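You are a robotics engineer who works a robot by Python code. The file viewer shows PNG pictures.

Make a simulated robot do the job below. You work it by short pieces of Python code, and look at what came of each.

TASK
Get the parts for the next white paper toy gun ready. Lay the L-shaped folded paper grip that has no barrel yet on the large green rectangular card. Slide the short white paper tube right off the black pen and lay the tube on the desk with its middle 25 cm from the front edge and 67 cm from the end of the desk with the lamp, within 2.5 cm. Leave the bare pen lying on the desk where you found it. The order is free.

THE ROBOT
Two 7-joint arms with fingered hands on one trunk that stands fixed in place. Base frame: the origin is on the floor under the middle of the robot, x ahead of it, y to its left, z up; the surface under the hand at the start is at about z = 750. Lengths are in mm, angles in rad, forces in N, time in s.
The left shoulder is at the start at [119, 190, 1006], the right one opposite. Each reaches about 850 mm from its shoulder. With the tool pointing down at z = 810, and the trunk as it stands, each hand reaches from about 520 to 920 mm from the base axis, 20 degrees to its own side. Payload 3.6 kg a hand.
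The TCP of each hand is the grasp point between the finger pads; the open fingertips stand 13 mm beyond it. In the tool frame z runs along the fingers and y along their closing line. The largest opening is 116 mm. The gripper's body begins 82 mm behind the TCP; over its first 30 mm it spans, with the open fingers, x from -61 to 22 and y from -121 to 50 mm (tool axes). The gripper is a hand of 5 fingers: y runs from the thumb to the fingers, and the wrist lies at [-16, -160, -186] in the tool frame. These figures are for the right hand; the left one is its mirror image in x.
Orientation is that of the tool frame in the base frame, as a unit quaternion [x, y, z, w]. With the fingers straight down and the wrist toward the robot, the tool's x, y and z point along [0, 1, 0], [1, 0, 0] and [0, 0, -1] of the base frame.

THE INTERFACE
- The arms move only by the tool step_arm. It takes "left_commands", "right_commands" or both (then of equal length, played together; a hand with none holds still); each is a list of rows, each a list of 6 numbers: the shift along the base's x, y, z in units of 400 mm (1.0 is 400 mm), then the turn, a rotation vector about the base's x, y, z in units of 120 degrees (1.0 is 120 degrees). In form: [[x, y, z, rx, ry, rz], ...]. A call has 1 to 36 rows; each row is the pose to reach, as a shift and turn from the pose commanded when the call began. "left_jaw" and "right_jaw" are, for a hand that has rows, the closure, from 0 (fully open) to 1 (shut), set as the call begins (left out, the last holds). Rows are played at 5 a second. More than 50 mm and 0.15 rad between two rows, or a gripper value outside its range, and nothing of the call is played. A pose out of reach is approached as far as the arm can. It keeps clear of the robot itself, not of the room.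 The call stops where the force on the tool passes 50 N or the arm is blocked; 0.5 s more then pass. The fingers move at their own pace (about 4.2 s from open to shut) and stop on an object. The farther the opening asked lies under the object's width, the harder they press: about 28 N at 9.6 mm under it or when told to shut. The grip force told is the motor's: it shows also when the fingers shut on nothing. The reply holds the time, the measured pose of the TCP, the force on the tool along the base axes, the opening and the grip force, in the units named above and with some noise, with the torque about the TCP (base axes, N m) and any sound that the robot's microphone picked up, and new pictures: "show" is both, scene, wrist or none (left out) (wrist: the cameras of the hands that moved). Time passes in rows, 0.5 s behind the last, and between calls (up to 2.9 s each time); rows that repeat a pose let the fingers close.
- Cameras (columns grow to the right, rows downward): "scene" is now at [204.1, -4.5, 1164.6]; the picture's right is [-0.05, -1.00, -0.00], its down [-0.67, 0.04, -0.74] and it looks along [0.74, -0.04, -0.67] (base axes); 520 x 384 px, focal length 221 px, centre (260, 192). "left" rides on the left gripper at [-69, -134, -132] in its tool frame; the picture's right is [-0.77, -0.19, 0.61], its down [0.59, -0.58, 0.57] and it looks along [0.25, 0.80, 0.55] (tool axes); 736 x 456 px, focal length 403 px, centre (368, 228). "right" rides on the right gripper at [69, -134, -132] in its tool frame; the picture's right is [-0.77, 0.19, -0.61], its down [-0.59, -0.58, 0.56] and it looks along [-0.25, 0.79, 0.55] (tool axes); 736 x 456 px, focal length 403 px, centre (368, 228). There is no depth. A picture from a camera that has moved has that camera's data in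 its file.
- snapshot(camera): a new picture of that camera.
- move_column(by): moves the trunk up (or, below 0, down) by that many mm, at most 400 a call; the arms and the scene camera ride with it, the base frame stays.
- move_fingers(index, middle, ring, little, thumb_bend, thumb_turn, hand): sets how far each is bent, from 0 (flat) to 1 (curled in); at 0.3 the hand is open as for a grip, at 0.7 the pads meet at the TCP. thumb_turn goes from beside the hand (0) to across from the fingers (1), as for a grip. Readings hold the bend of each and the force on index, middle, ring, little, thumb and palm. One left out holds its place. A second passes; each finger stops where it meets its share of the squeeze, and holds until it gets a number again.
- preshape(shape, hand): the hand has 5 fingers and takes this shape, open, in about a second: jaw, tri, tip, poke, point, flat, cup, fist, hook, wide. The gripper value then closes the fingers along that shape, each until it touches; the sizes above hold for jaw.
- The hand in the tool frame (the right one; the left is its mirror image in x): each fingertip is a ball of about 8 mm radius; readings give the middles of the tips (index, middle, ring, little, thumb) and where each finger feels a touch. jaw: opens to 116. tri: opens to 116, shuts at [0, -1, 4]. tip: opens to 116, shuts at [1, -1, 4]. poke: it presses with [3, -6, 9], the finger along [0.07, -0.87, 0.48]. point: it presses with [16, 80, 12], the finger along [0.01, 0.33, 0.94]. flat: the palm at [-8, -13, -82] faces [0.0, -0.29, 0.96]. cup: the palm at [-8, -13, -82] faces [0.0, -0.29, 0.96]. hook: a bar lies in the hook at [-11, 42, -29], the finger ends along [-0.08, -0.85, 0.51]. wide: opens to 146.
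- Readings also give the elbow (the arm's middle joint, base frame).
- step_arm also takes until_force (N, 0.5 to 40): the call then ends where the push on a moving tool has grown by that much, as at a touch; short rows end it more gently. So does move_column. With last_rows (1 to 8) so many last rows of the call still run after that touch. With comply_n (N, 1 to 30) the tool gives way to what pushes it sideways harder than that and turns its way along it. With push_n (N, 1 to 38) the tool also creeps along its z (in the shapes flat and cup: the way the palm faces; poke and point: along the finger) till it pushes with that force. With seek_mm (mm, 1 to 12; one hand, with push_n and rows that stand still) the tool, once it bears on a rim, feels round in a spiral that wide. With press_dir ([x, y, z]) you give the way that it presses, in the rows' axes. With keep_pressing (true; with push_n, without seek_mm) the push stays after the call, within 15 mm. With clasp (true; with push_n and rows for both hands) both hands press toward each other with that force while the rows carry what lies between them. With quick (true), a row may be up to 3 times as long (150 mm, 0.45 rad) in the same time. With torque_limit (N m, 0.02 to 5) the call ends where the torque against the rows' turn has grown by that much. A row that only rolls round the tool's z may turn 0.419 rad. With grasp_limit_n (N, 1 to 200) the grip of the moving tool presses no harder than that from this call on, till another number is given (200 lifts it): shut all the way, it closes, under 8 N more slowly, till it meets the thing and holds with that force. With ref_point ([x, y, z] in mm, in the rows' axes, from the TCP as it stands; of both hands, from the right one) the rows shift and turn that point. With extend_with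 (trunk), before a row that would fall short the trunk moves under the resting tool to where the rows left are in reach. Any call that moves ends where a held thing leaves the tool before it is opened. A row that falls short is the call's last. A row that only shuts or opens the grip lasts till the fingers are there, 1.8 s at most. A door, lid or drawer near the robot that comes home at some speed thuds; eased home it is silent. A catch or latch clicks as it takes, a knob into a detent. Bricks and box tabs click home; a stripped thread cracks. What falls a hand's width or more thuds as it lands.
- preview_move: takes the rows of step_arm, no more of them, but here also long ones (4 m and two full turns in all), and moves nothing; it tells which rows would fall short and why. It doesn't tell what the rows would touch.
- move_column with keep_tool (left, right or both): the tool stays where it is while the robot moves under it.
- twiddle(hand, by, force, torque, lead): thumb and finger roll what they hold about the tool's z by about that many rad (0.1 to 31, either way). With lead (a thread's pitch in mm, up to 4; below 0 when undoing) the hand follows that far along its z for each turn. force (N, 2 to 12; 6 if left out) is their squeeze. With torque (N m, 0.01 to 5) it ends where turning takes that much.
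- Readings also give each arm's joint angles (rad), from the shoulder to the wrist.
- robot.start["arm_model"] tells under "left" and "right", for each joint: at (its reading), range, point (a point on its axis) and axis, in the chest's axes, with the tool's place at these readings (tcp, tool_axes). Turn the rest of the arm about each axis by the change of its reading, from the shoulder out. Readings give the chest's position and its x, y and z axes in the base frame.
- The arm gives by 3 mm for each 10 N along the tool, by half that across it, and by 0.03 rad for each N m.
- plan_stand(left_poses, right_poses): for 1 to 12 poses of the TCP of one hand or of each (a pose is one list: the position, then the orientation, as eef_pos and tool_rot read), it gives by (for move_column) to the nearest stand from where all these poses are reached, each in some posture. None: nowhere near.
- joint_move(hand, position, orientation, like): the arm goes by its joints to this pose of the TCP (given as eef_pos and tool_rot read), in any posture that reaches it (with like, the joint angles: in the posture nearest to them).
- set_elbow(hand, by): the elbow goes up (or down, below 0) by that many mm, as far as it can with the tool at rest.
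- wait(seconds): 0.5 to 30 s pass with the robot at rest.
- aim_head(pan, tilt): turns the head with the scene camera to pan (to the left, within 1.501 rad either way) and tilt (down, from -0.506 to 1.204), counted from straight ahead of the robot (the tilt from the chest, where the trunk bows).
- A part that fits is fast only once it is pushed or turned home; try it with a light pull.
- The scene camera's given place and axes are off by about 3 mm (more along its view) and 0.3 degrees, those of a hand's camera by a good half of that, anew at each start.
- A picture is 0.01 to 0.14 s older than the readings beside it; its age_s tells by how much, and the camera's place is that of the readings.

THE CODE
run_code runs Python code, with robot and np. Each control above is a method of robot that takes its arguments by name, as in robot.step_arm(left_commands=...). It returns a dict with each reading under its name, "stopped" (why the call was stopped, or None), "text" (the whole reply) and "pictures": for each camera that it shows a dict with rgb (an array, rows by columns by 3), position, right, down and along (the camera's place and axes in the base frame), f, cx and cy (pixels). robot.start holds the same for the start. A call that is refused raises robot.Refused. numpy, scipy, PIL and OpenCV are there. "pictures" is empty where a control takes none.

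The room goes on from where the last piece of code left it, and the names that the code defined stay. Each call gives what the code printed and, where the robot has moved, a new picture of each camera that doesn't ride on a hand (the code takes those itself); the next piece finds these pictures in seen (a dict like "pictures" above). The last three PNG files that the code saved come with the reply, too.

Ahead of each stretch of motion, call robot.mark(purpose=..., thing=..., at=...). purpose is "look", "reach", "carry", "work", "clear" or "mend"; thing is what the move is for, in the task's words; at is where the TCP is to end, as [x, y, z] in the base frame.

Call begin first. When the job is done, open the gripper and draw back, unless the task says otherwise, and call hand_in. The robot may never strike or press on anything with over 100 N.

Request:
begin()

```text
The code runs in /workdir/runs/start0.
clock: 0.0
left_eef_pos: [559.5, 213.3, 923.0]
left_tool_rot: [0.707, 0.707, 0.0, -0.001]
left_wrist_force: [0.4, 0.6, 0.1]
left_ft_torque: [0.01, 0.0, 0.01]
left_opening: 115.4
left_finger_force: 0.1
left_shape: jaw
left_bend: [0.3, 0.3, 0.3, 0.3, 0.3, 0.98]
left_finger forces: [0.0, 0.0, 0.0, 0.0, 0.0, 0.1]
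left_fingertips: [[-9.6, 66.3, 4.7], [10.0, 65.9, 5.8], [28.1, 65.7, 0.6], [43.9, 66.0, -20.2], [0.4, -66.4, 3.7]]
left_joint angles: [0.977, 0.859, 0.063, 2.295, 0.78, -2.005, 0.689]
left_elbow: [326.3, 385.2, 875.8]
right_eef_pos: [533.3, -269.8, 982.0]
right_tool_rot: [0.707, 0.707, 0.0, 0.0]
right_wrist_force: [-0.4, -0.5, 0.5]
right_ft_torque: [-0.01, -0.02, 0.01]
right_opening: 116.0
right_finger_force: 0.1
right_shape: jaw
right_bend: [0.3, 0.3, 0.3, 0.3, 0.3, 0.98]
right_finger forces: [0.0, 0.0, 0.0, 0.0, 0.0, 0.0]
right_fingertips: [[9.3, 66.2, 5.4], [-10.0, 66.3, 4.7], [-28.3, 66.8, -0.4], [-44.5, 66.0, -20.0], [-0.6, -67.0, 4.2]]
right_joint angles: [0.831, 1.719, 0.009, 2.224, 1.382, -1.351, 0.901]
right_elbow: [192.3, -487.8, 1069.4]
trunk travel left (down, up): [-200.0, 562.0]
chest position: [81.5, -0.3, 1008.5]
chest axes: [[0.962, -0.0002, -0.2729], [0.0002, 1.0, 0.0001], [0.2729, -0.0001, 0.962]]
head pan, tilt: [-0.052, 0.731]
at 0 s; pictures: scene
```

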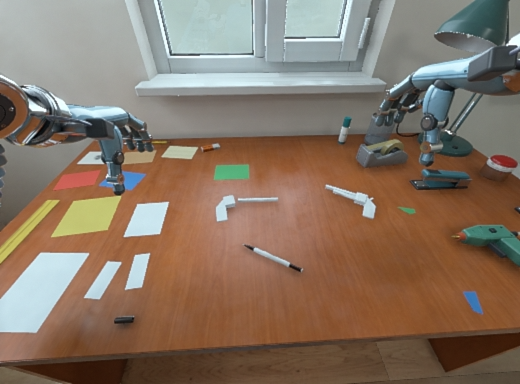

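```python
import numpy as np, cv2
from PIL import Image
print(robot.start.keys())
print(robot.start['arm_model'])
def save(p,name,scale=1,crop=None):
    im=Image.fromarray(np.asarray(p['rgb']).astype(np.uint8))
    if crop: im=im.crop(crop)
    if scale!=1: im=im.resize((int(im.width*scale),int(im.height*scale)),Image.BICUBIC)
    im.save(name)
S=robot.snapshot(camera='scene')
s0=S['pictures']['scene']
print({k:v for k,v in s0.items() if k!='rgb'})
save(s0,'s0.png',3)
L=robot.snapshot(camera='left')['pictures']['left']
R=robot.snapshot(camera='right')['pictures']['right']
l0=L;r0=R
print({k:v for k,v in L.items() if k!='rgb'})
print({k:v for k,v in R.items() if k!='rgb'})
save(L,'l0.png',2);save(R,'r0.png',2)
```

```text
dict_keys(['stopped', 'text', 'clock', 'left_eef_pos', 'left_tool_rot', 'left_wrist_force', 'left_ft_torque', 'left_opening', 'left_finger_force', 'left_shape', 'left_bend', 'left_finger forces', 'left_fingertips', 'left_joint angles', 'left_elbow', 'right_eef_pos', 'right_tool_rot', 'right_wrist_force', 'right_ft_torque', 'right_opening', 'right_finger_force', 'right_shape', 'right_bend', 'right_finger forces', 'right_fingertips', 'right_joint angles', 'right_elbow', 'trunk travel left (down, up)', 'chest position', 'chest axes', 'head pan, tilt', 'pictures', 'arm_model'])
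{'left': {'at': [0.97791, 0.85853, 0.06283, 2.29458, 0.78016, -2.00486, 0.68958], 'range': [[-1.15192, 2.96706], [-0.40143, 2.56563], [-2.56563, 2.56563], [0.03491, 2.51327], [-2.86234, 2.86234], [-2.00713, 2.00713], [-3.00197, 3.00197]], 'point': [[19.6, 124.7, 0.0], [36.2, 190.1, 8.5], [102.1, 250.6, -19.2], [271.2, 385.9, -59.8], [290.4, 343.0, 24.7], [276.9, 229.9, 184.0], [326.3, 229.9, 159.8]], 'axis': [[0.0001, -0.9554, -0.2954], [0.5585, -0.245, 0.7925], [-0.7034, -0.6462, 0.2959], [0.4739, -0.7367, -0.4824], [0.069, 0.5772, -0.8137], [-0.2807, -0.7714, -0.5711], [-0.8976, 0.0002, 0.4409]], 'slides': [False, False, False, False, False, False, False], 'tcp': [481.8, 213.7, 48.5], 'tool_axes': [[0.0002, 1.0, 0.0], [0.962, -0.0002, 0.2729], [0.2729, -0.0001, -0.962]]}, 'right': {'at': [0.8306, 1.71967, 0.0096, 2.22268, 1.38195, -1.35106, 0.90007], 'range': [[-1.15192, 2.96706], [-0.40143, 2.56563], [-2.56563, 2.56563], [0.03491, 2.51327], [-2.86234, 2.86234], [-2.00713, 2.00713], [-3.00197, 3.00197]], 'point': [[19.6, -124.5, 0.1], [34.4, -190.6, 6.3], [44.8, -281.8, 24.6], [88.5, -488.2, 88.0], [145.5, -436.4, 146.4], [236.2, -286.6, 234.1], [285.6, -286.6, 209.8]], 'axis': [[-0.0001, -0.9553, 0.2956], [-0.6741, -0.2182, -0.7056], [0.111, -0.9744, 0.1953], [-0.7366, 0.0513, 0.6743], [0.4629, 0.7651, 0.4476], [0.3459, -0.6208, 0.7035], [0.8974, 0.0, -0.4413]], 'slides': [False, False, False, False, False, False, False], 'tcp': [441.0, -270.4, 98.4], 'tool_axes': [[-0.0004, 1.0, -0.0008], [0.9622, 0.0006, 0.2725], [0.2725, -0.0007, -0.9622]]}}
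{'position': array([ 204.1,   -4.5, 1164.6]), 'right': array([-5.330e-02, -9.986e-01, -1.000e-04]), 'down': array([-0.6668,  0.0356, -0.7444]), 'along': array([ 0.7434, -0.0396, -0.6677]), 'f': 221.4, 'cx': 260.0, 'cy': 192.0, 'age_s': 0.048}
{'position': array([ 424.8,  143.7, 1056.1]), 'right': array([-0.1873, -0.77  , -0.6099]), 'down': array([-0.5773,  0.5887, -0.5659]), 'along': array([ 0.7948,  0.2461, -0.5548]), 'f': 403.2, 'cx': 368.0, 'cy': 228.0, 'age_s': 0.03}
{'position': array([ 399.9, -201.5, 1114.6]), 'right': array([ 0.1875, -0.7684,  0.6119]), 'down': array([-0.5752, -0.5908, -0.5658]), 'along': array([ 0.7963, -0.2458, -0.5527]), 'f': 403.2, 'cx': 368.0, 'cy': 228.0, 'age_s': 0.032}
at 0 s; pictures: s0.png, l0.png, r0.png
```

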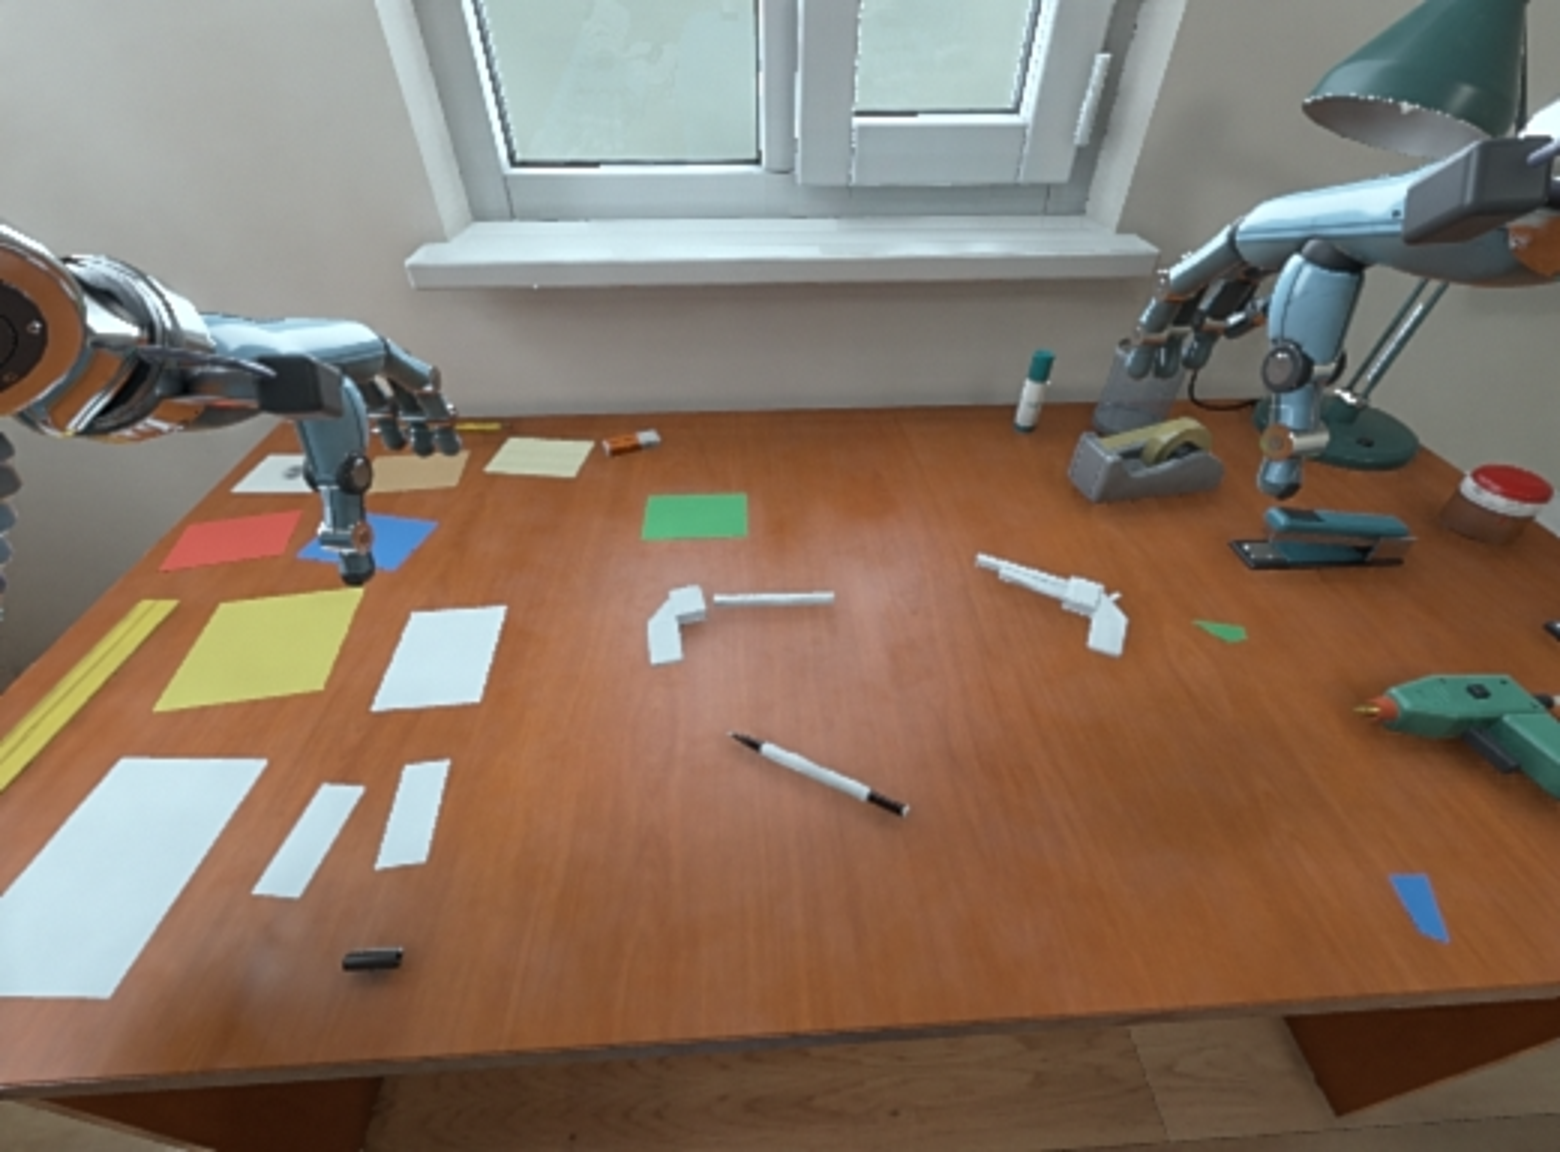

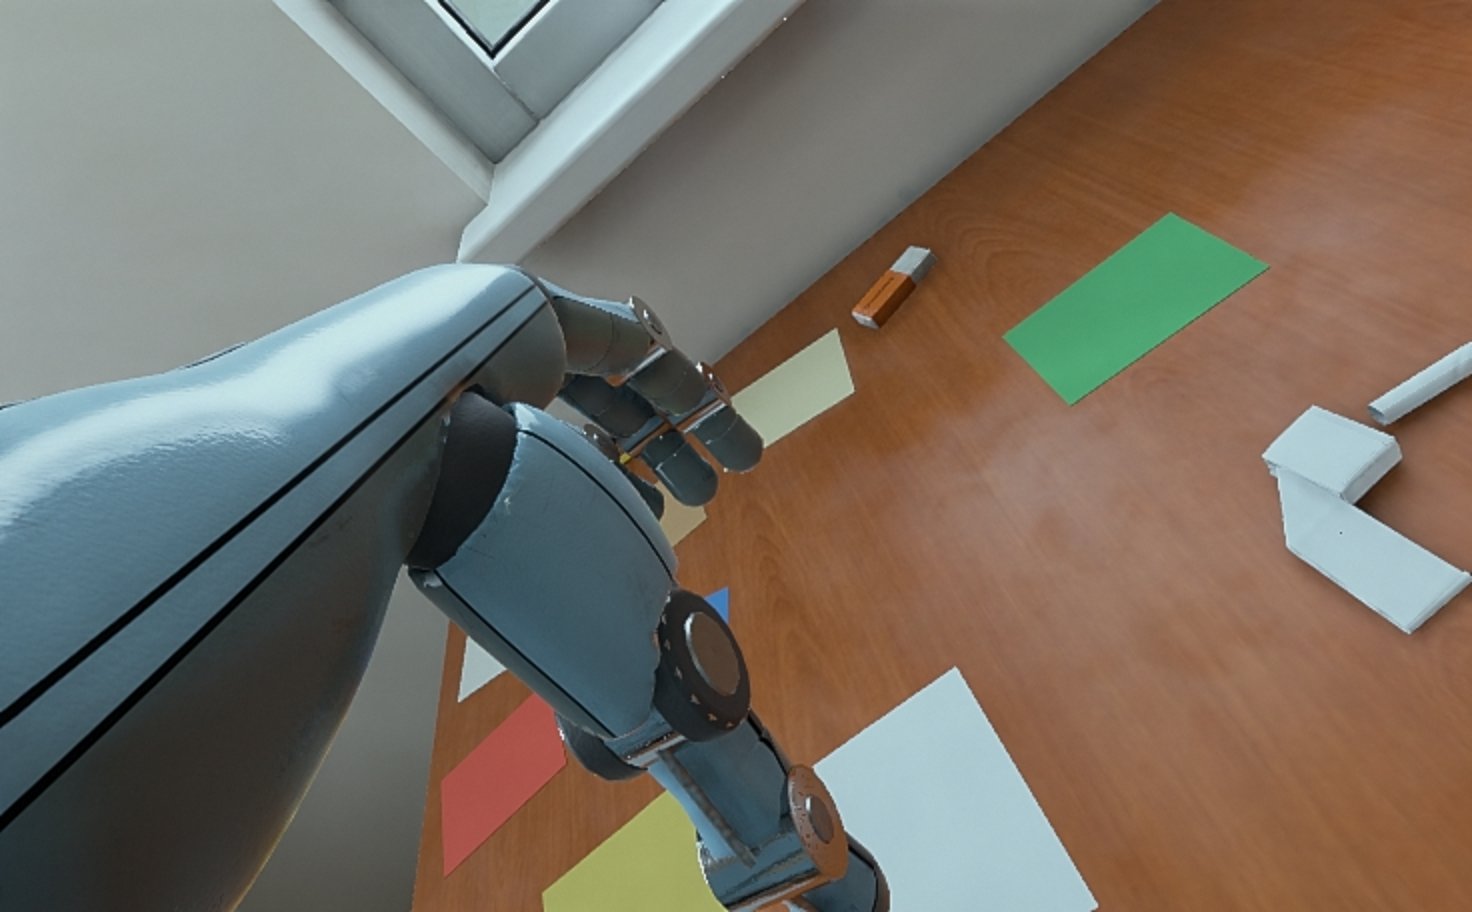

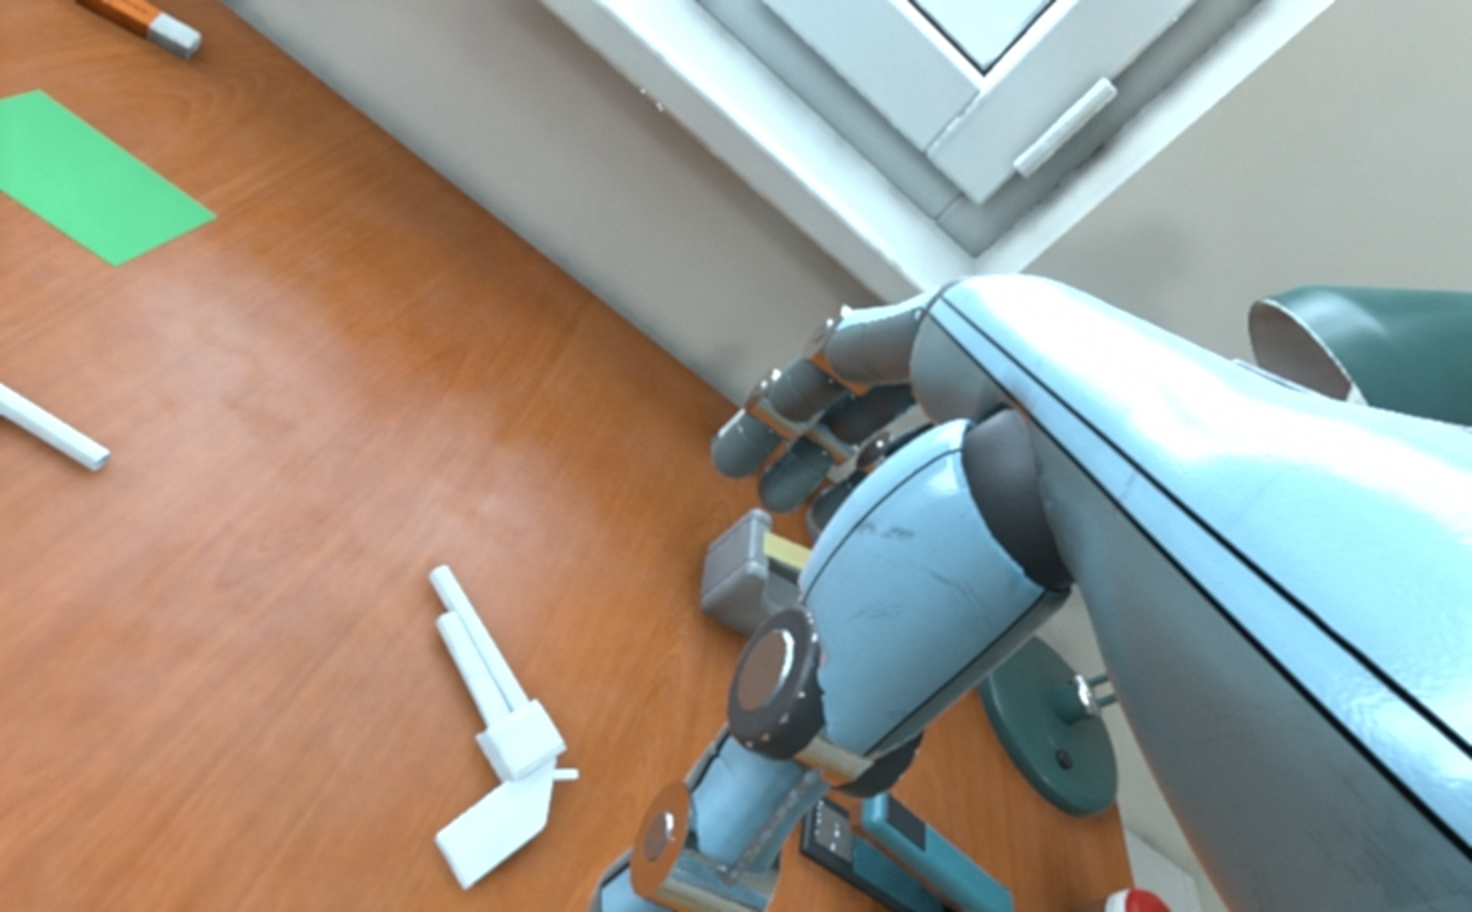

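```python
def ray(p,u,v):
    d=np.array(p['along'])+np.array(p['right'])*(u-p['cx'])/p['f']+np.array(p['down'])*(v-p['cy'])/p['f']
    return np.array(p['position'],float),d/np.linalg.norm(d)
def onz(p,u,v,z=750):
    o,d=ray(p,u,v); return o+d*(z-o[2])/d[2]
def proj(p,X):
    d=np.array(X,float)-p['position']; a=d@p['along']
    return np.array([p['cx']+p['f']*(d@p['right'])/a,p['cy']+p['f']*(d@p['down'])/a])
def tri(*obs):
    A=np.zeros((3,3));b=np.zeros(3)
    rs=[ray(*o) for o in obs]
    for o,d in rs:
        M=np.eye(3)-np.outer(d,d);A+=M;b+=M@o
    X=np.linalg.solve(A,b)
    return X,[round(float(np.linalg.norm(np.cross(X-o,d))),1) for o,d in rs]
np.set_printoptions(precision=1,suppress=True)
print('card corners')
print(tri((s0,649/3,494/3),(l0,1003/2,338/2)))
print(tri((s0,747/3,493/3),(l0,1171/2,212/2),(r0,216/2,216/2)))
print(tri((s0,749/3,537/3),(l0,1270/2,266/2),(r0,116/2,266/2)))
print(tri((s0,641/3,540/3),(l0,1071/2,405/2)))
for n,(u,v) in dict(pentip=(727,733),penend=(908,812),t1=(763,748),t2=(868,795),fe1=(0,1087),fe2=(780,1035),fe3=(1559,985),re1=(1420,440),re2=(1559,535),b1=(470,420),b2=(1000,405),le1=(280,425),le2=(0,690)).items():
    print(n,onz(s0,u/3,v/3))
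print('right edge r0',onz(r0,1118/2,805/2),onz(r0,1134/2,885/2))
save(s0,'a.png',10,(230,230,320,285))
save(s0,'b.png',10,(200,155,290,230))
save(l0,'c.png',6,(600,170,736,330))
```

```text
card corners
(array([780.3, 101.8, 765.5]), [2.1, 2.1])
(array([793.3,  -2.7, 754.3]), [2.7, 1.0, 1.8])
(array([721.1,  -3.2, 752.9]), [2.0, 0.9, 1.3])
(array([708.3, 102.1, 765. ]), [0.4, 0.4])
pentip [494.1  19.3 750. ]
penend [ 424.8 -102.1  750. ]
t1 [479.8  -6.8 750. ]
t2 [438.6 -77.2 750. ]
fe1 [302.  383.4 750. ]
fe2 [303.2  -9.8 750. ]
fe3 [ 303.6 -442.2  750. ]
re1 [ 870.7 -816.3  750. ]
re2 [ 685.5 -813.2  750. ]
b1 [982.2 347.3 750. ]
b2 [ 985.6 -335.   750. ]
le1 [982.  581.2 750. ]
le2 [564.6 589.3 750. ]
right edge r0 [ 856.8 -823.   750. ] [ 785.1 -822.3  750. ]
at 0 s; pictures: a.png, b.png, c.png
```

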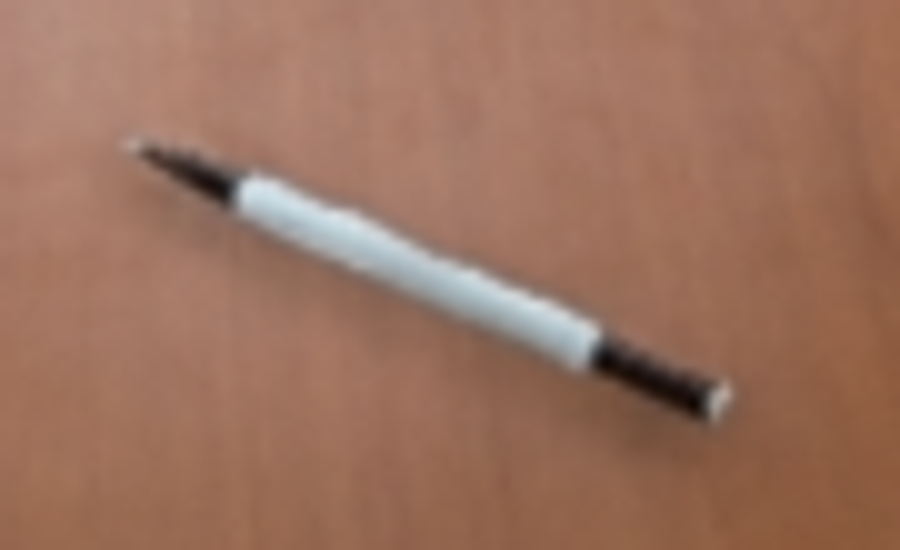

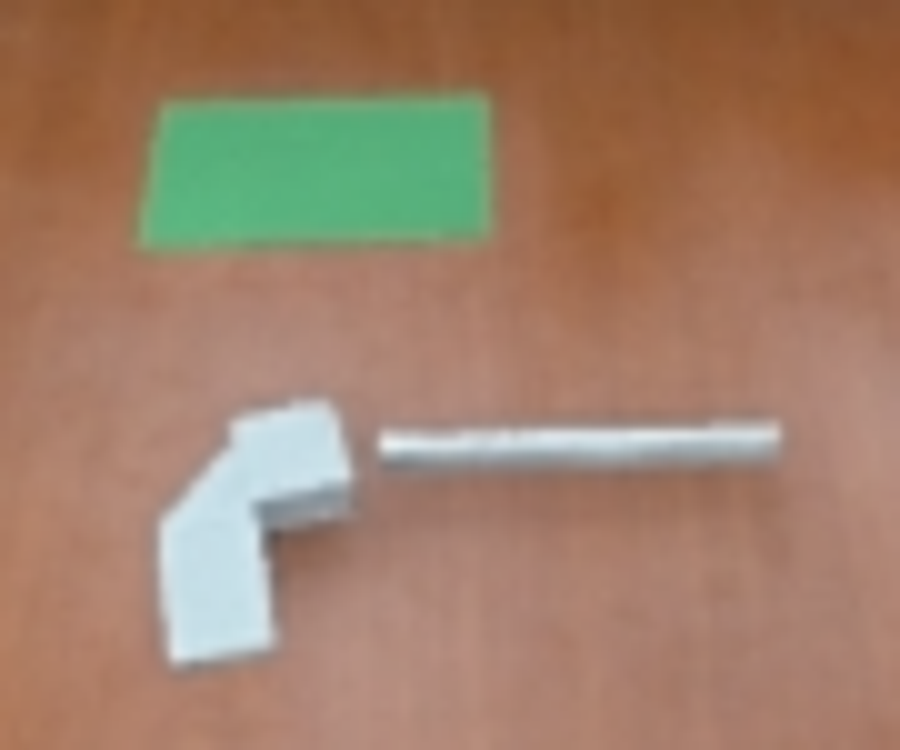

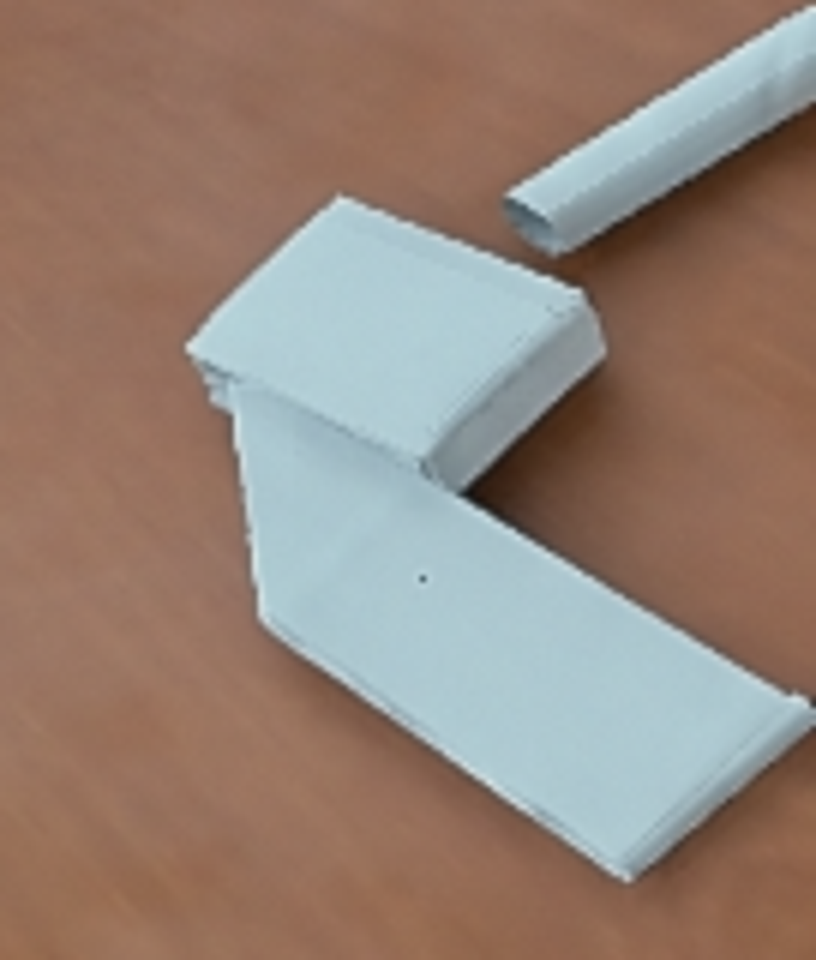

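```python
def avg(cam,n=8):
    ps=[robot.snapshot(camera=cam)['pictures'][cam] for _ in range(n)]
    p=dict(ps[-1]); p['rgb']=np.mean([np.asarray(q['rgb'],float) for q in ps],0)
    for k in ('position','right','down','along'): p[k]=np.mean([q[k] for q in ps],0)
    return p
s0=avg('scene'); l0=avg('left',4); r0=avg('right',4)
sb=lambda u,v:(s0,200+u/10,155+v/10)
lc=lambda u,v:(l0,600+u/6,170+v/6)
pts=dict(blk_farL=((230,418),(187,347)),blk_farR=((330,400),(340,196)),blk_nearR=((350,480),(583,291)),blk_nearL=((252,498),(425,462)),knee=((160,520),(260,620)),botL=((170,662),(627,880)),botR=((275,648),(812,705)),tubeL=((380,445),(530,225)))
for k,(a,b) in pts.items():
    print(k,tri(sb(*a),lc(*b)),'| l0',onz(*lc(*b),z=765),onz(*lc(*b),z=760),'| s0',onz(*sb(*a),z=765),onz(*sb(*a),z=760))
print('blk bottom',onz(*lc(606,352),z=751))
for uv in [(1003,338),(1171,212),(1270,266),(1071,405)]: print('card l0',onz(l0,uv[0]/2,uv[1]/2))
for uv in [(160,98),(490,93),(495,241),(138,250)]: print('card s0',onz(*sb(*uv)))
for uv in [(40,90),(216,216),(116,266)]: print('card r0',onz(r0,uv[0]/2,uv[1]/2))
print('long tube R',tri(sb(780,440),(r0,103/2,461/2)),onz(*sb(780,440),z=755))
print('gun',onz(s0,978/3,560/3,758),onz(s0,1090/3,650/3,758),onz(s0,1125/3,620/3,758),onz(r0,437/2,570/2,758))
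save(s0,'a.png',10,(230,230,320,285))
save(s0,'b.png',6,(420,120,520,230))
```

```text
blk_farL (array([622.4,  68.2, 776.7]), [0.2, 0.2]) | l0 [630.4  65.3 765. ] [633.9  63.9 760. ] | s0 [635.3  70.3 765. ] [640.7  71.3 760. ]
blk_farR (array([629.8,  43. , 775. ]), [0.1, 0.1]) | l0 [637.1  39.5 765. ] [640.7  37.7 760. ] | s0 [640.9  44.2 765. ] [646.4  44.8 760. ]
blk_nearR (array([601.9,  36.7, 774.1]), [0.7, 0.7]) | l0 [608.4  32.7 765. ] [611.5  30.8 760. ] | s0 [610.3  38.  765. ] [615.4  38.5 760. ]
blk_nearL (array([594.7,  61.1, 775. ]), [0.3, 0.3]) | l0 [600.4  58.4 765. ] [603.4  57.  760. ] | s0 [605.1  62.6 765. ] [610.1  63.5 760. ]
knee (array([591.3,  84.3, 771.2]), [0.9, 0.9]) | l0 [594.1  83.6 765. ] [597.   82.6 760. ] | s0 [598.5  85.2 765. ] [603.5  86.4 760. ]
botL (array([549.7,  78.4, 766.6]), [0.4, 0.4]) | l0 [550.1  78.3 765. ] [552.3  77.2 760. ] | s0 [551.5  78.5 765. ] [555.8  79.5 760. ]
botR (array([556.3,  53.9, 763.7]), [0.6, 0.6]) | l0 [556.2  53.8 765. ] [558.5  52.3 760. ] | s0 [554.5  54.  765. ] [558.9  54.7 760. ]
tubeL (array([617.6,  30.6, 768.9]), [0.9, 0.9]) | l0 [619.3  29.8 765. ] [622.7  27.8 760. ] | s0 [622.8  30.6 765. ] [628.1  31.  760. ]
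blk bottom [608.9  31.7 751. ]
card l0 [796.  100.6 750. ]
card l0 [797.9  -5.5 750. ]
card l0 [724.   -5.6 750. ]
card l0 [723.4  99.7 750. ]
card s0 [805.5 106.7 750. ]
card s0 [802.6  -0.5 750. ]
card s0 [725.3  -0.7 750. ]
card s0 [726.6 105.8 750. ]
card r0 [796.1 101.8 750. ]
card r0 [796.2  -2.3 750. ]
card r0 [722.6  -3.1 750. ]
long tube R (array([627. , -76.6, 754.3]), [2.7, 2.7]) [629.5 -75.4 755. ]
gun [ 669.4 -216.1  758. ] [ 553.  -276.2  758. ] [ 584.9 -319.7  758. ] [ 667.7 -219.9  758. ]
at 0 s; pictures: a.png, b.png
```

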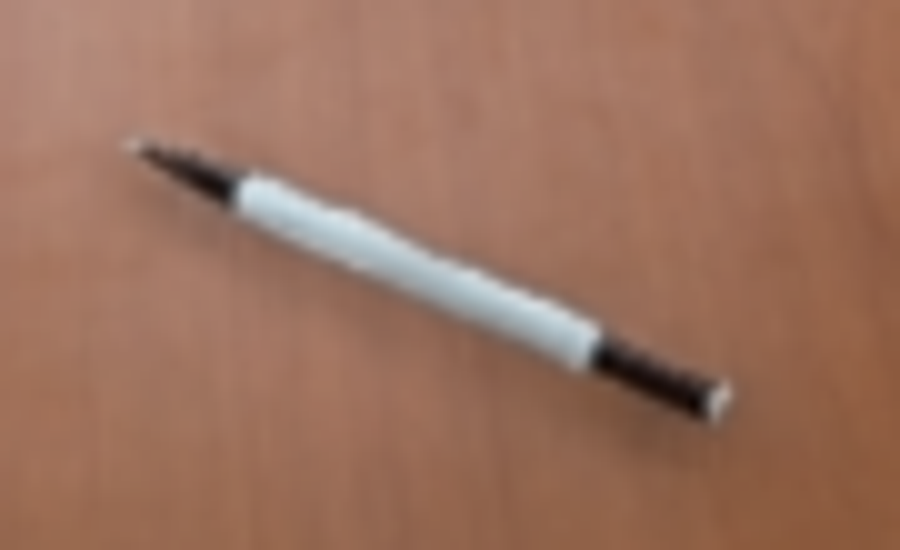

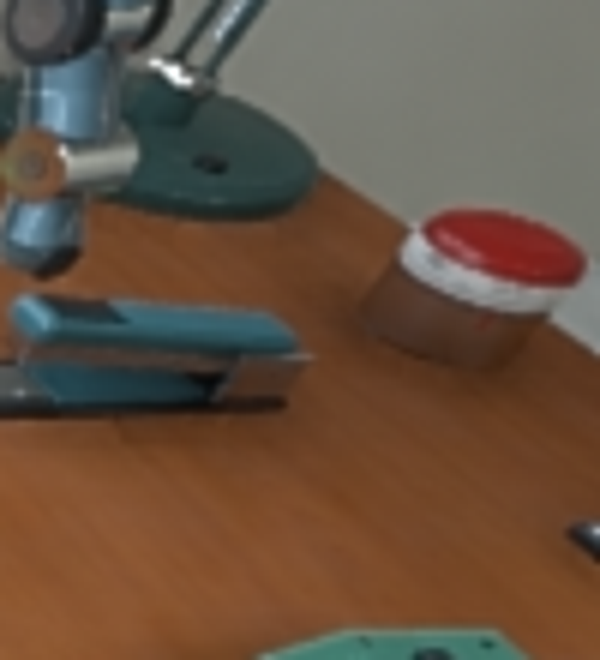

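```python
from scipy.spatial.transform import Rotation as Rot, Slerp
from scipy.optimize import least_squares
R0=np.array([[0,1,0],[1,0,0],[0,0,-1.]]).T
def ori(yaw=0,pitch=0,roll=0):
    # yaw about base z; pitch>0: fingers' side goes down (wrist up); roll about closing line
    return Rot.from_euler('ZYX',[yaw,pitch,roll],degrees=True).as_matrix()@R0
def quat(R): return Rot.from_matrix(R).as_quat().tolist()
def pose(p,R): return [float(x) for x in p]+quat(R)
AM=robot.start['arm_model']
def fk(hand,q,cp,ca):
    m=AM[hand]; R=np.eye(3); t=np.zeros(3); pts=[]
    for i in range(7):
        p=np.array(m['point'][i]); a=np.array(m['axis'][i]); a=a/np.linalg.norm(a)
        pts.append(R@p+t)
        Ri=Rot.from_rotvec(a*(q[i]-m['at'][i])).as_matrix()
        t=R@(p-Ri@p)+t; R=R@Ri
    C=np.array(ca).T
    return C@(R@np.array(m['tcp'])+t)+cp, C@R@np.array(m['tool_axes']).T, [C@p+cp for p in pts]
Lp=[pose([619,50,764],ori(13)),pose([760,40,765],ori(-45)),pose([460,-42,764],ori(-30)),pose([522,68,764],ori(-30)),pose([552,-150,764],ori(-35))]
for p in Lp: print(p[:3],robot.plan_stand(left_poses=[p])['text'])
print(robot.plan_stand(left_poses=Lp)['text'])
for yaw in (0,20,40,60):
  for pitch in (0,20):
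    R=ori(yaw,pitch); p=np.array([430,-92,758])-R@np.array([16,80,12])
    print(yaw,pitch,p,robot.plan_stand(right_poses=[pose(p,R)])['text'])
print(ori(0,20))
```

```text
[619.0, 50.0, 764.0] by: 0.0
[760.0, 40.0, 765.0] by: -200.0
[460.0, -42.0, 764.0] by: 0.0
[522.0, 68.0, 764.0] by: 0.0
[552.0, -150.0, 764.0] by: 0.0
by: 0.0
0 0 [ 350. -108.  770.] by: 200.0
0 20 [ 358.9 -108.   796.6] by: 200.0
20 0 [ 360.3 -134.4  770. ] by: 200.0
20 20 [ 368.7 -131.3  796.6] by: 100.0
40 0 [ 379.  -155.7  770. ] by: 100.0
40 20 [ 385.8 -149.9  796.6] by: 0.0
60 0 [ 403.9 -169.3  770. ] by: 0.0
60 20 [ 408.3 -161.5  796.6] by: 0.0
[[ 0.   0.9 -0.3]
 [ 1.   0.   0. ]
 [ 0.  -0.3 -0.9]]
at 0 s; pictures: scene
```

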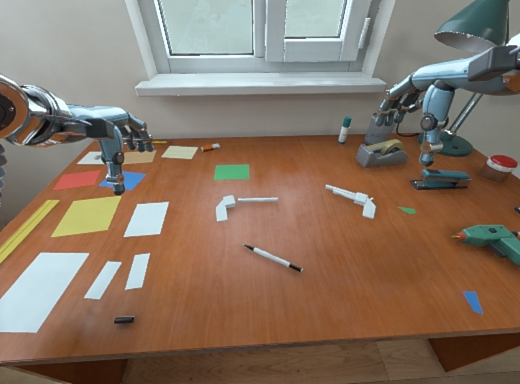

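```python
st=robot.start
cmd={h:(np.array(st[h+'_eef_pos'],float),Rot.from_quat(st[h+'_tool_rot']).as_matrix()) for h in('left','right')}
def row(h,p,R):
    p0,Rr=cmd[h]
    return list(map(float,np.r_[(np.array(p)-p0)/400,Rot.from_matrix(R@Rr.T).as_rotvec()/np.radians(120)]))
def prev(**kw):
    a={h+'_commands':[row(h,p,R) for p,R in w] for h,w in kw.items()}
    try: return robot.preview_move(**a)['text']
    except robot.Refused as e: return 'REFUSED '+str(e)
for yaw in(-20,-35,-45,-55):
    print(yaw,prev(left=[([619,50,830],ori(13)),([619,50,764],ori(13)),([640,50,810],ori(13)),([760,40,800],ori(yaw)),([760,40,765],ori(yaw))]))
print(prev(left=[([619,50,830],ori(13)),([760,40,800],ori(-35)),([460,-42,820],ori(-30)),([460,-42,764],ori(-30)),([522,68,764],ori(-30)),([552,-150,800],ori(-35)),([552,-150,764],ori(-35))]))
for yaw,pitch in((40,20),(60,0),(60,20),(70,10),(80,10)):
    R=ori(yaw,pitch); p=np.array([430,-92,758])-R@np.array([16,80,12])
    print(yaw,pitch,prev(right=[(p+[0,0,60],R),(p,R)]))
cp=np.array(st['chest position']);ca=st['chest axes']
def ik(h,p,R,cp=cp,ca=ca,q0=None):
    rg=np.array(AM[h]['range']); mid=rg.mean(1); hw=(rg[:,1]-rg[:,0])/2
    q0=np.array(AM[h]['at']) if q0 is None else q0
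    def f(q):
        P,Q,_=fk(h,q,cp,ca)
        return np.r_[(P-p),200*Rot.from_matrix(Q@R.T).as_rotvec(),2*((q-mid)/hw)**4]
    s=least_squares(f,np.clip(q0,rg[:,0]+.01,rg[:,1]-.01),bounds=(rg[:,0],rg[:,1]))
    return np.round(s.x,2).tolist(),round(float(np.linalg.norm(s.fun[:6])),1),fk(h,s.x,cp,ca)[2][3]
for p,y in(([619,50,764],13),([760,40,765],-45),([760,40,765],-30),([460,-42,764],-30),([552,-150,764],-35)):
    print(p,y,ik('left',np.array(p,float),ori(y)))
```

```text
-20 every row is in reach
left fingertips at the last pose, as now bent (base frame): [[818.0, 9.0, 760.0], [825.0, 27.0, 760.0], [831.0, 44.0, 765.0], [836.0, 59.0, 785.0], [696.0, 63.0, 761.0]]
-35 every row is in reach
left fingertips at the last pose, as now bent (base frame): [[808.0, -5.0, 760.0], [819.0, 11.0, 760.0], [830.0, 25.0, 765.0], [839.0, 39.0, 785.0], [705.0, 79.0, 761.0]]
-45 every row is in reach
left fingertips at the last pose, as now bent (base frame): [[800.0, -13.0, 760.0], [813.0, 1.0, 760.0], [826.0, 13.0, 765.0], [837.0, 25.0, 785.0], [712.0, 88.0, 761.0]]
-55 every row is in reach
left fingertips at the last pose, as now bent (base frame): [[790.0, -19.0, 760.0], [805.0, -8.0, 760.0], [820.0, 2.0, 765.0], [833.0, 12.0, 785.0], [721.0, 95.0, 761.0]]
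every row is in reach
left fingertips at the last pose, as now bent (base frame): [[600.0, -195.0, 759.0], [611.0, -179.0, 759.0], [622.0, -165.0, 764.0], [631.0, -151.0, 784.0], [497.0, -111.0, 760.0]]
40 20 right hand would fall short: row 1, 2 (row 1: joint 4 at its end (1 is at the shoulder); short by 37.0 mm and 0.122 rad; another posture of the arm reaches the last pose; with extend_with the robot looks for a place from which the rows are in reach)
right fingertips at the last pose, as now bent (base frame): [[426.0, -105.0, 769.0], [438.0, -119.0, 769.0], [451.0, -132.0, 774.0], [467.0, -140.0, 793.0], [337.0, -192.0, 816.0]]
60 0 every row is in reach
right fingertips at the last pose, as now bent (base frame): [[429.0, -108.0, 765.0], [446.0, -118.0, 765.0], [461.0, -127.0, 770.0], [475.0, -135.0, 790.0], [370.0, -228.0, 766.0]]
60 20 every row is in reach
right fingertips at the last pose, as now bent (base frame): [[431.0, -105.0, 769.0], [447.0, -115.0, 769.0], [464.0, -122.0, 774.0], [481.0, -125.0, 793.0], [376.0, -218.0, 816.0]]
70 10 every row is in reach
right fingertips at the last pose, as now bent (base frame): [[432.0, -107.0, 767.0], [450.0, -113.0, 767.0], [467.0, -119.0, 772.0], [484.0, -121.0, 792.0], [396.0, -233.0, 791.0]]
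80 10 every row is in reach
right fingertips at the last pose, as now bent (base frame): [[435.0, -106.0, 767.0], [453.0, -110.0, 767.0], [471.0, -112.0, 772.0], [488.0, -111.0, 792.0], [421.0, -237.0, 791.0]]
[619, 50, 764] 13 ([1.83, 0.86, -1.64, 2.0, 0.72, -1.46, 1.95], 0.0, array([ 416.4,  297.7, 1051.1]))
[760, 40, 765] -45 ([1.34, 0.68, -0.72, 1.12, 1.31, -0.91, -0.28], 0.0, array([402.2, 295.7, 918.6]))
[760, 40, 765] -30 ([1.4, 0.77, -0.95, 1.31, 1.05, -0.83, 0.33], 0.0, array([401.7, 312.5, 940.3]))
[460, -42, 764] -30 ([1.57, 0.9, -1.43, 2.47, 0.48, -1.37, 1.54], 0.0, array([402.2, 329.8, 987.8]))
[552, -150, 764] -35 ([1.64, 0.61, -1.36, 1.94, 0.62, -1.14, 1.27], 0.0, array([430.7, 243.3, 977.6]))
at 0 s; pictures: scene
```

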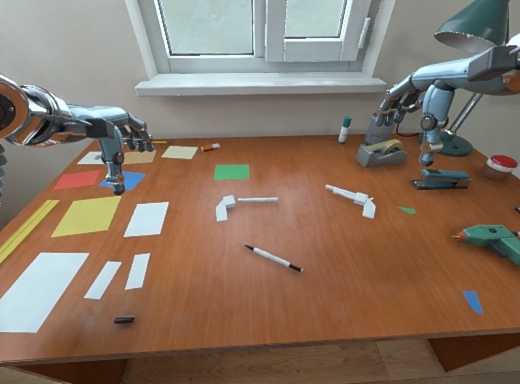

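```python
G=np.array([[630.4,66],[637,40.5],[608.4,33.5],[600.4,59.2],[596,83.5],[552,78],[557,53]])
for d in(-40,-50,-55,-60,-70):
    c,s=np.cos(np.radians(d)),np.sin(np.radians(d)); Q=(G-[619,49.8])@np.array([[c,s],[-s,c]])
    print(d,np.ptp(Q,axis=0),np.array([760,49.5])-(Q.max(0)+Q.min(0))/2)
from scipy.interpolate import PchipInterpolator
def path(h,wps,v=35,w=0.11,n=None):
    P=[cmd[h][0]]+[np.array(p,float) for p,_ in wps]; Rs=Rot.from_matrix([cmd[h][1]]+[R for _,R in wps])
    d=[max(np.linalg.norm(P[i+1]-P[i])/v,(Rs[i+1]*Rs[i].inv()).magnitude()/w,1e-3) for i in range(len(P)-1)]
    T=np.r_[0,np.cumsum(d)]
    if n is None: n=max(2,int(np.ceil(T[-1]*1.3)))
    u=np.arange(1,n+1)/n; u=u-0.3*np.sin(2*np.pi*u)/(2*np.pi)*1.6; t=np.clip(u*T[-1],0,T[-1])
    return list(zip(PchipInterpolator(T,np.array(P))(t),Slerp(T,Rs)(t).as_matrix()))
def brief(r,hands):
    print('t',r['clock'],'stopped:',r['stopped'])
    for h in hands:
        Rm=Rot.from_quat(r[h+'_tool_rot']).as_matrix()
        print(h,'pos',r[h+'_eef_pos'],'ypr',Rot.from_matrix(Rm@R0.T).as_euler('ZYX',degrees=True),'F',r[h+'_wrist_force'],'open',r[h+'_opening'],'gf',r[h+'_finger_force'],r[h+'_finger forces'])
        print('  tips',r[h+'_fingertips'],'q',r[h+'_joint angles'])
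        print('  tips base',(np.array(r[h+'_fingertips'])@Rm.T+r[h+'_eef_pos']).round(1).tolist())
    for k in r:
        if k not in st and k!='pictures': print('  ',k,r[k])
def play(left=None,right=None,**kw):
    global last
    W={h:w for h,w in(('left',left),('right',right)) if w}
    r=robot.step_arm(**{h+'_commands':[row(h,p,R) for p,R in w] for h,w in W.items()},**kw)
    for h,w in W.items():
        if r['stopped']: cmd[h]=(np.array(r[h+'_eef_pos'],float),Rot.from_quat(r[h+'_tool_rot']).as_matrix())
        else: cmd[h]=(np.array(w[-1][0],float),w[-1][1])
    last=r; brief(r,W); return r
robot.mark(purpose='reach',thing='L-shaped folded paper grip',at=[619,50,765])
r=robot.preshape(shape='tri',hand='left'); brief(r,['left']); print(r['left_bend'])
r=play(left=path('left',[([610,75,870],ori(11)),([619,50,805],ori(13.5))],v=28),left_jaw=0.52,show='wrist')
l1=r['pictures']['left']; save(l1,'l1.png',2); print(r['left_bend'],r['chest position'])
```

```text
-40 [64.6 83.4] [773.1  26.5]
-50 [57.1 89.2] [768.8  24.7]
-55 [52.7 91.1] [766.6  24. ]
-60 [48.  92.4] [764.2  23.6]
-70 [42.7 92.7] [757.6  23.2]
t 0.9 stopped: None
left pos [559.4, 213.5, 923.1] ypr [0.  0.1 0.1] F [-0.7, 0.9, 0.2] open 106.9 gf 0.0 [0.1, 0.0, 0.0, 0.0, 0.0, 0.1]
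  tips [[-9.5, 65.6, 4.7], [10.0, 65.9, 5.8], [27.0, -25.4, -46.4], [38.0, -28.3, -52.1], [0.4, -66.4, 3.7]] q [0.977, 0.859, 0.063, 2.295, 0.78, -2.005, 0.689]
  tips base [[625.0, 204.0, 918.3], [625.3, 223.5, 917.2], [534.1, 240.4, 969.6], [531.2, 251.4, 975.3], [493.0, 213.9, 919.5]]
[0.3, 0.3, 0.92, 0.92, 0.36, 0.98]
t 3.7 stopped: None
left pos [618.0, 50.4, 804.6] ypr [13.2 -0.1 -0.3] F [-0.7, 0.3, 0.2] open 56.9 gf 0.0 [0.1, 0.1, 0.1, 0.0, 0.0, 0.0]
  tips [[-10.1, 34.5, 5.1], [10.3, 35.1, 4.1], [25.8, -27.3, -50.9], [36.9, -29.1, -61.1], [0.2, -37.1, 5.3]] q [1.407, 0.759, -0.99, 2.016, 0.522, -1.808, 1.511]
  tips base [[653.9, 48.4, 799.6], [649.8, 68.4, 800.5], [585.4, 69.5, 855.4], [581.1, 79.9, 865.5], [581.8, 42.1, 799.3]]
   left joints allow a turn about the tool's z of [2.269, -1.571]
[0.51, 0.51, 0.95, 0.96, 0.5, 1.0] [81.4, -0.4, 1008.6]
at 4 s; pictures: scene, l1.png
```

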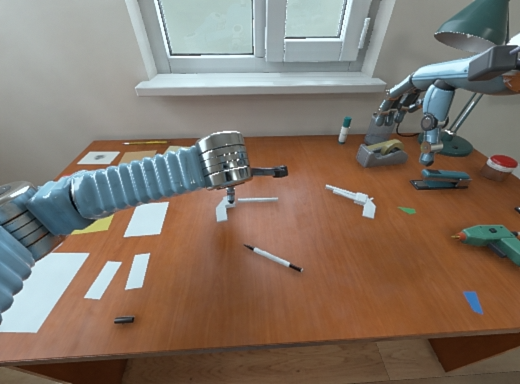

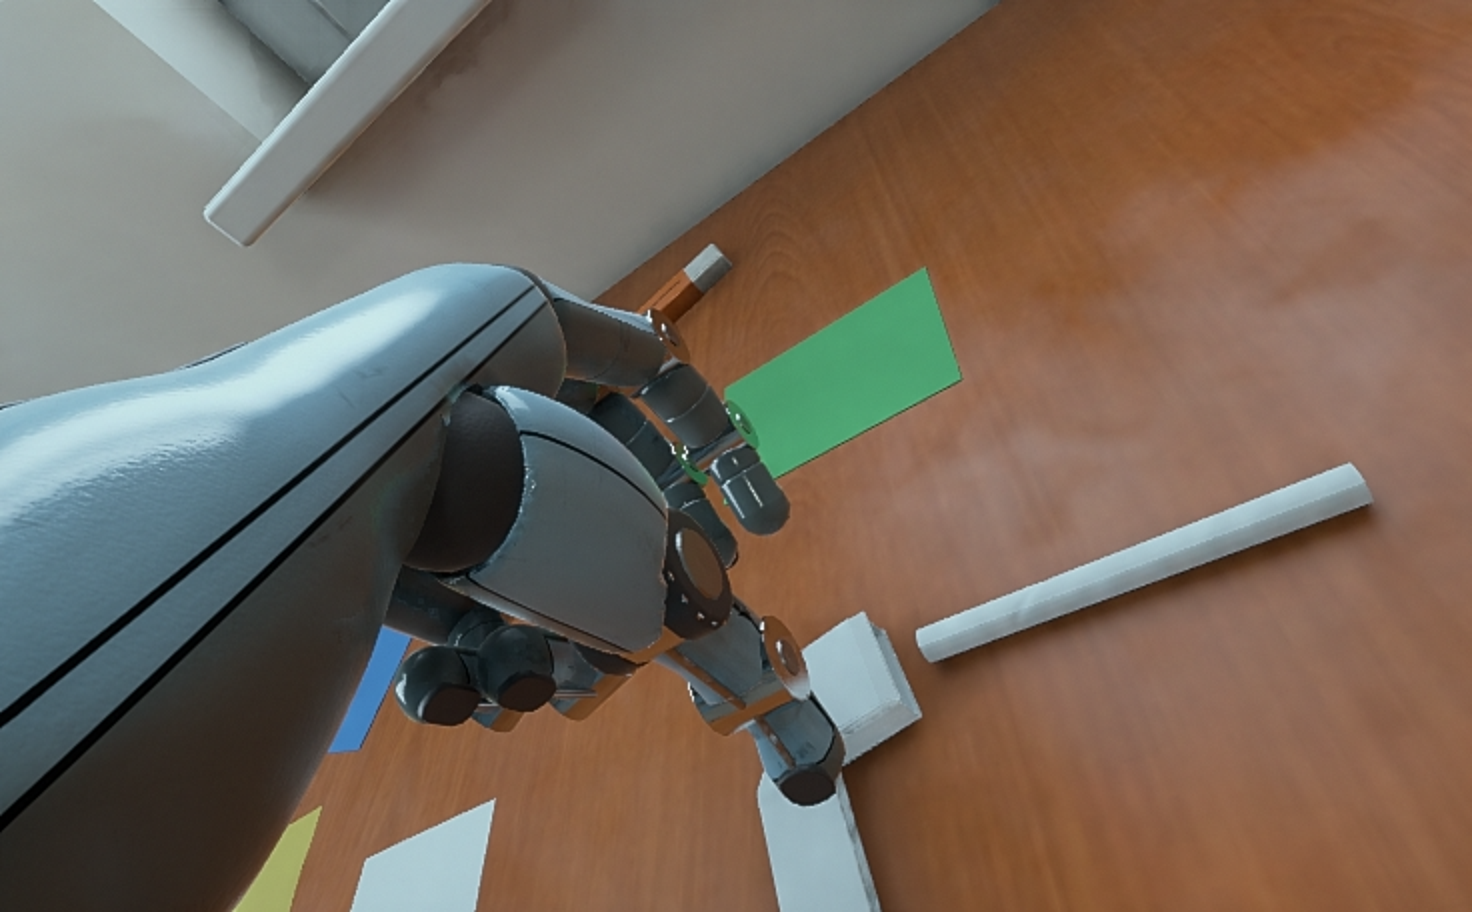

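```python
l1=avg('left',4)
print('card',tri((l0,1171/2,212/2),(l1,926/2,267/2)),tri((l0,1270/2,266/2),(l1,962/2,378/2)))
print('card3',tri((l0,1171/2,212/2),(l1,926/2,267/2),(r0,108,108)),tri((l0,1270/2,266/2),(l1,962/2,378/2),(r0,58,133)))
print('farR',tri(lc(340,196),(l1,863/2,612/2)))
print('nearR',tri(lc(583,291),(l1,903/2,700/2)))
print('nearR bottom',tri(lc(606,352),(l1,922/2,716/2)))
print('tubeL',tri(lc(530,225),(l1,921/2,647/2)))
print('tubeR',tri((r0,103/2,461/2),(l1,1363/2,483/2)))
def tipsb(r,h): return np.array(r[h+'_fingertips'])@Rot.from_quat(r[h+'_tool_rot']).as_matrix().T+r[h+'_eef_pos']
def over(p,name,X,scale,crop,rad=None):
    im=Image.fromarray(np.asarray(p['rgb']).astype(np.uint8)).crop(crop)
    im=np.array(im.resize((im.width*scale,im.height*scale),Image.BICUBIC))
    for i,x in enumerate(X):
        uv=(proj(p,x)-crop[:2])*scale; c=(int(uv[0]),int(uv[1]))
        cv2.circle(im,c,2,(255,0,0),-1)
        if rad and rad[i]: cv2.circle(im,c,int(rad[i]*p['f']/((np.array(x)-p['position'])@p['along'])*scale),(255,255,0),1)
    Image.fromarray(im).save(name)
T=tipsb(last,'left')
over(l1,'a.png',list(T)+[list(g)+[765] for g in G[:4]]+[list(g)+[761] for g in G[4:]],5,(320,220,520,456),[8]*5+[0]*7)
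```

```text
card (array([794.7,  -4.2, 752.2]), [0.4, 0.4]) (array([721.3,  -4.2, 752.5]), [0.2, 0.2])
card3 (array([793.5,  -4. , 752.9]), [0.6, 0.4, 0.4]) (array([721. ,  -4.3, 752.5]), [0.4, 0.0, 0.4])
farR (array([636.9,  39.4, 764.6]), [0.4, 0.4])
nearR (array([608.2,  32.3, 763.6]), [0.9, 0.9])
nearR bottom (array([607.6,  32.4, 752.9]), [0.1, 0.1])
tubeL (array([623.8,  27. , 757.9]), [0.2, 0.2])
tubeR (array([623.5, -79.1, 755.9]), [0.2, 0.2])
at 4 s; pictures: a.png
```

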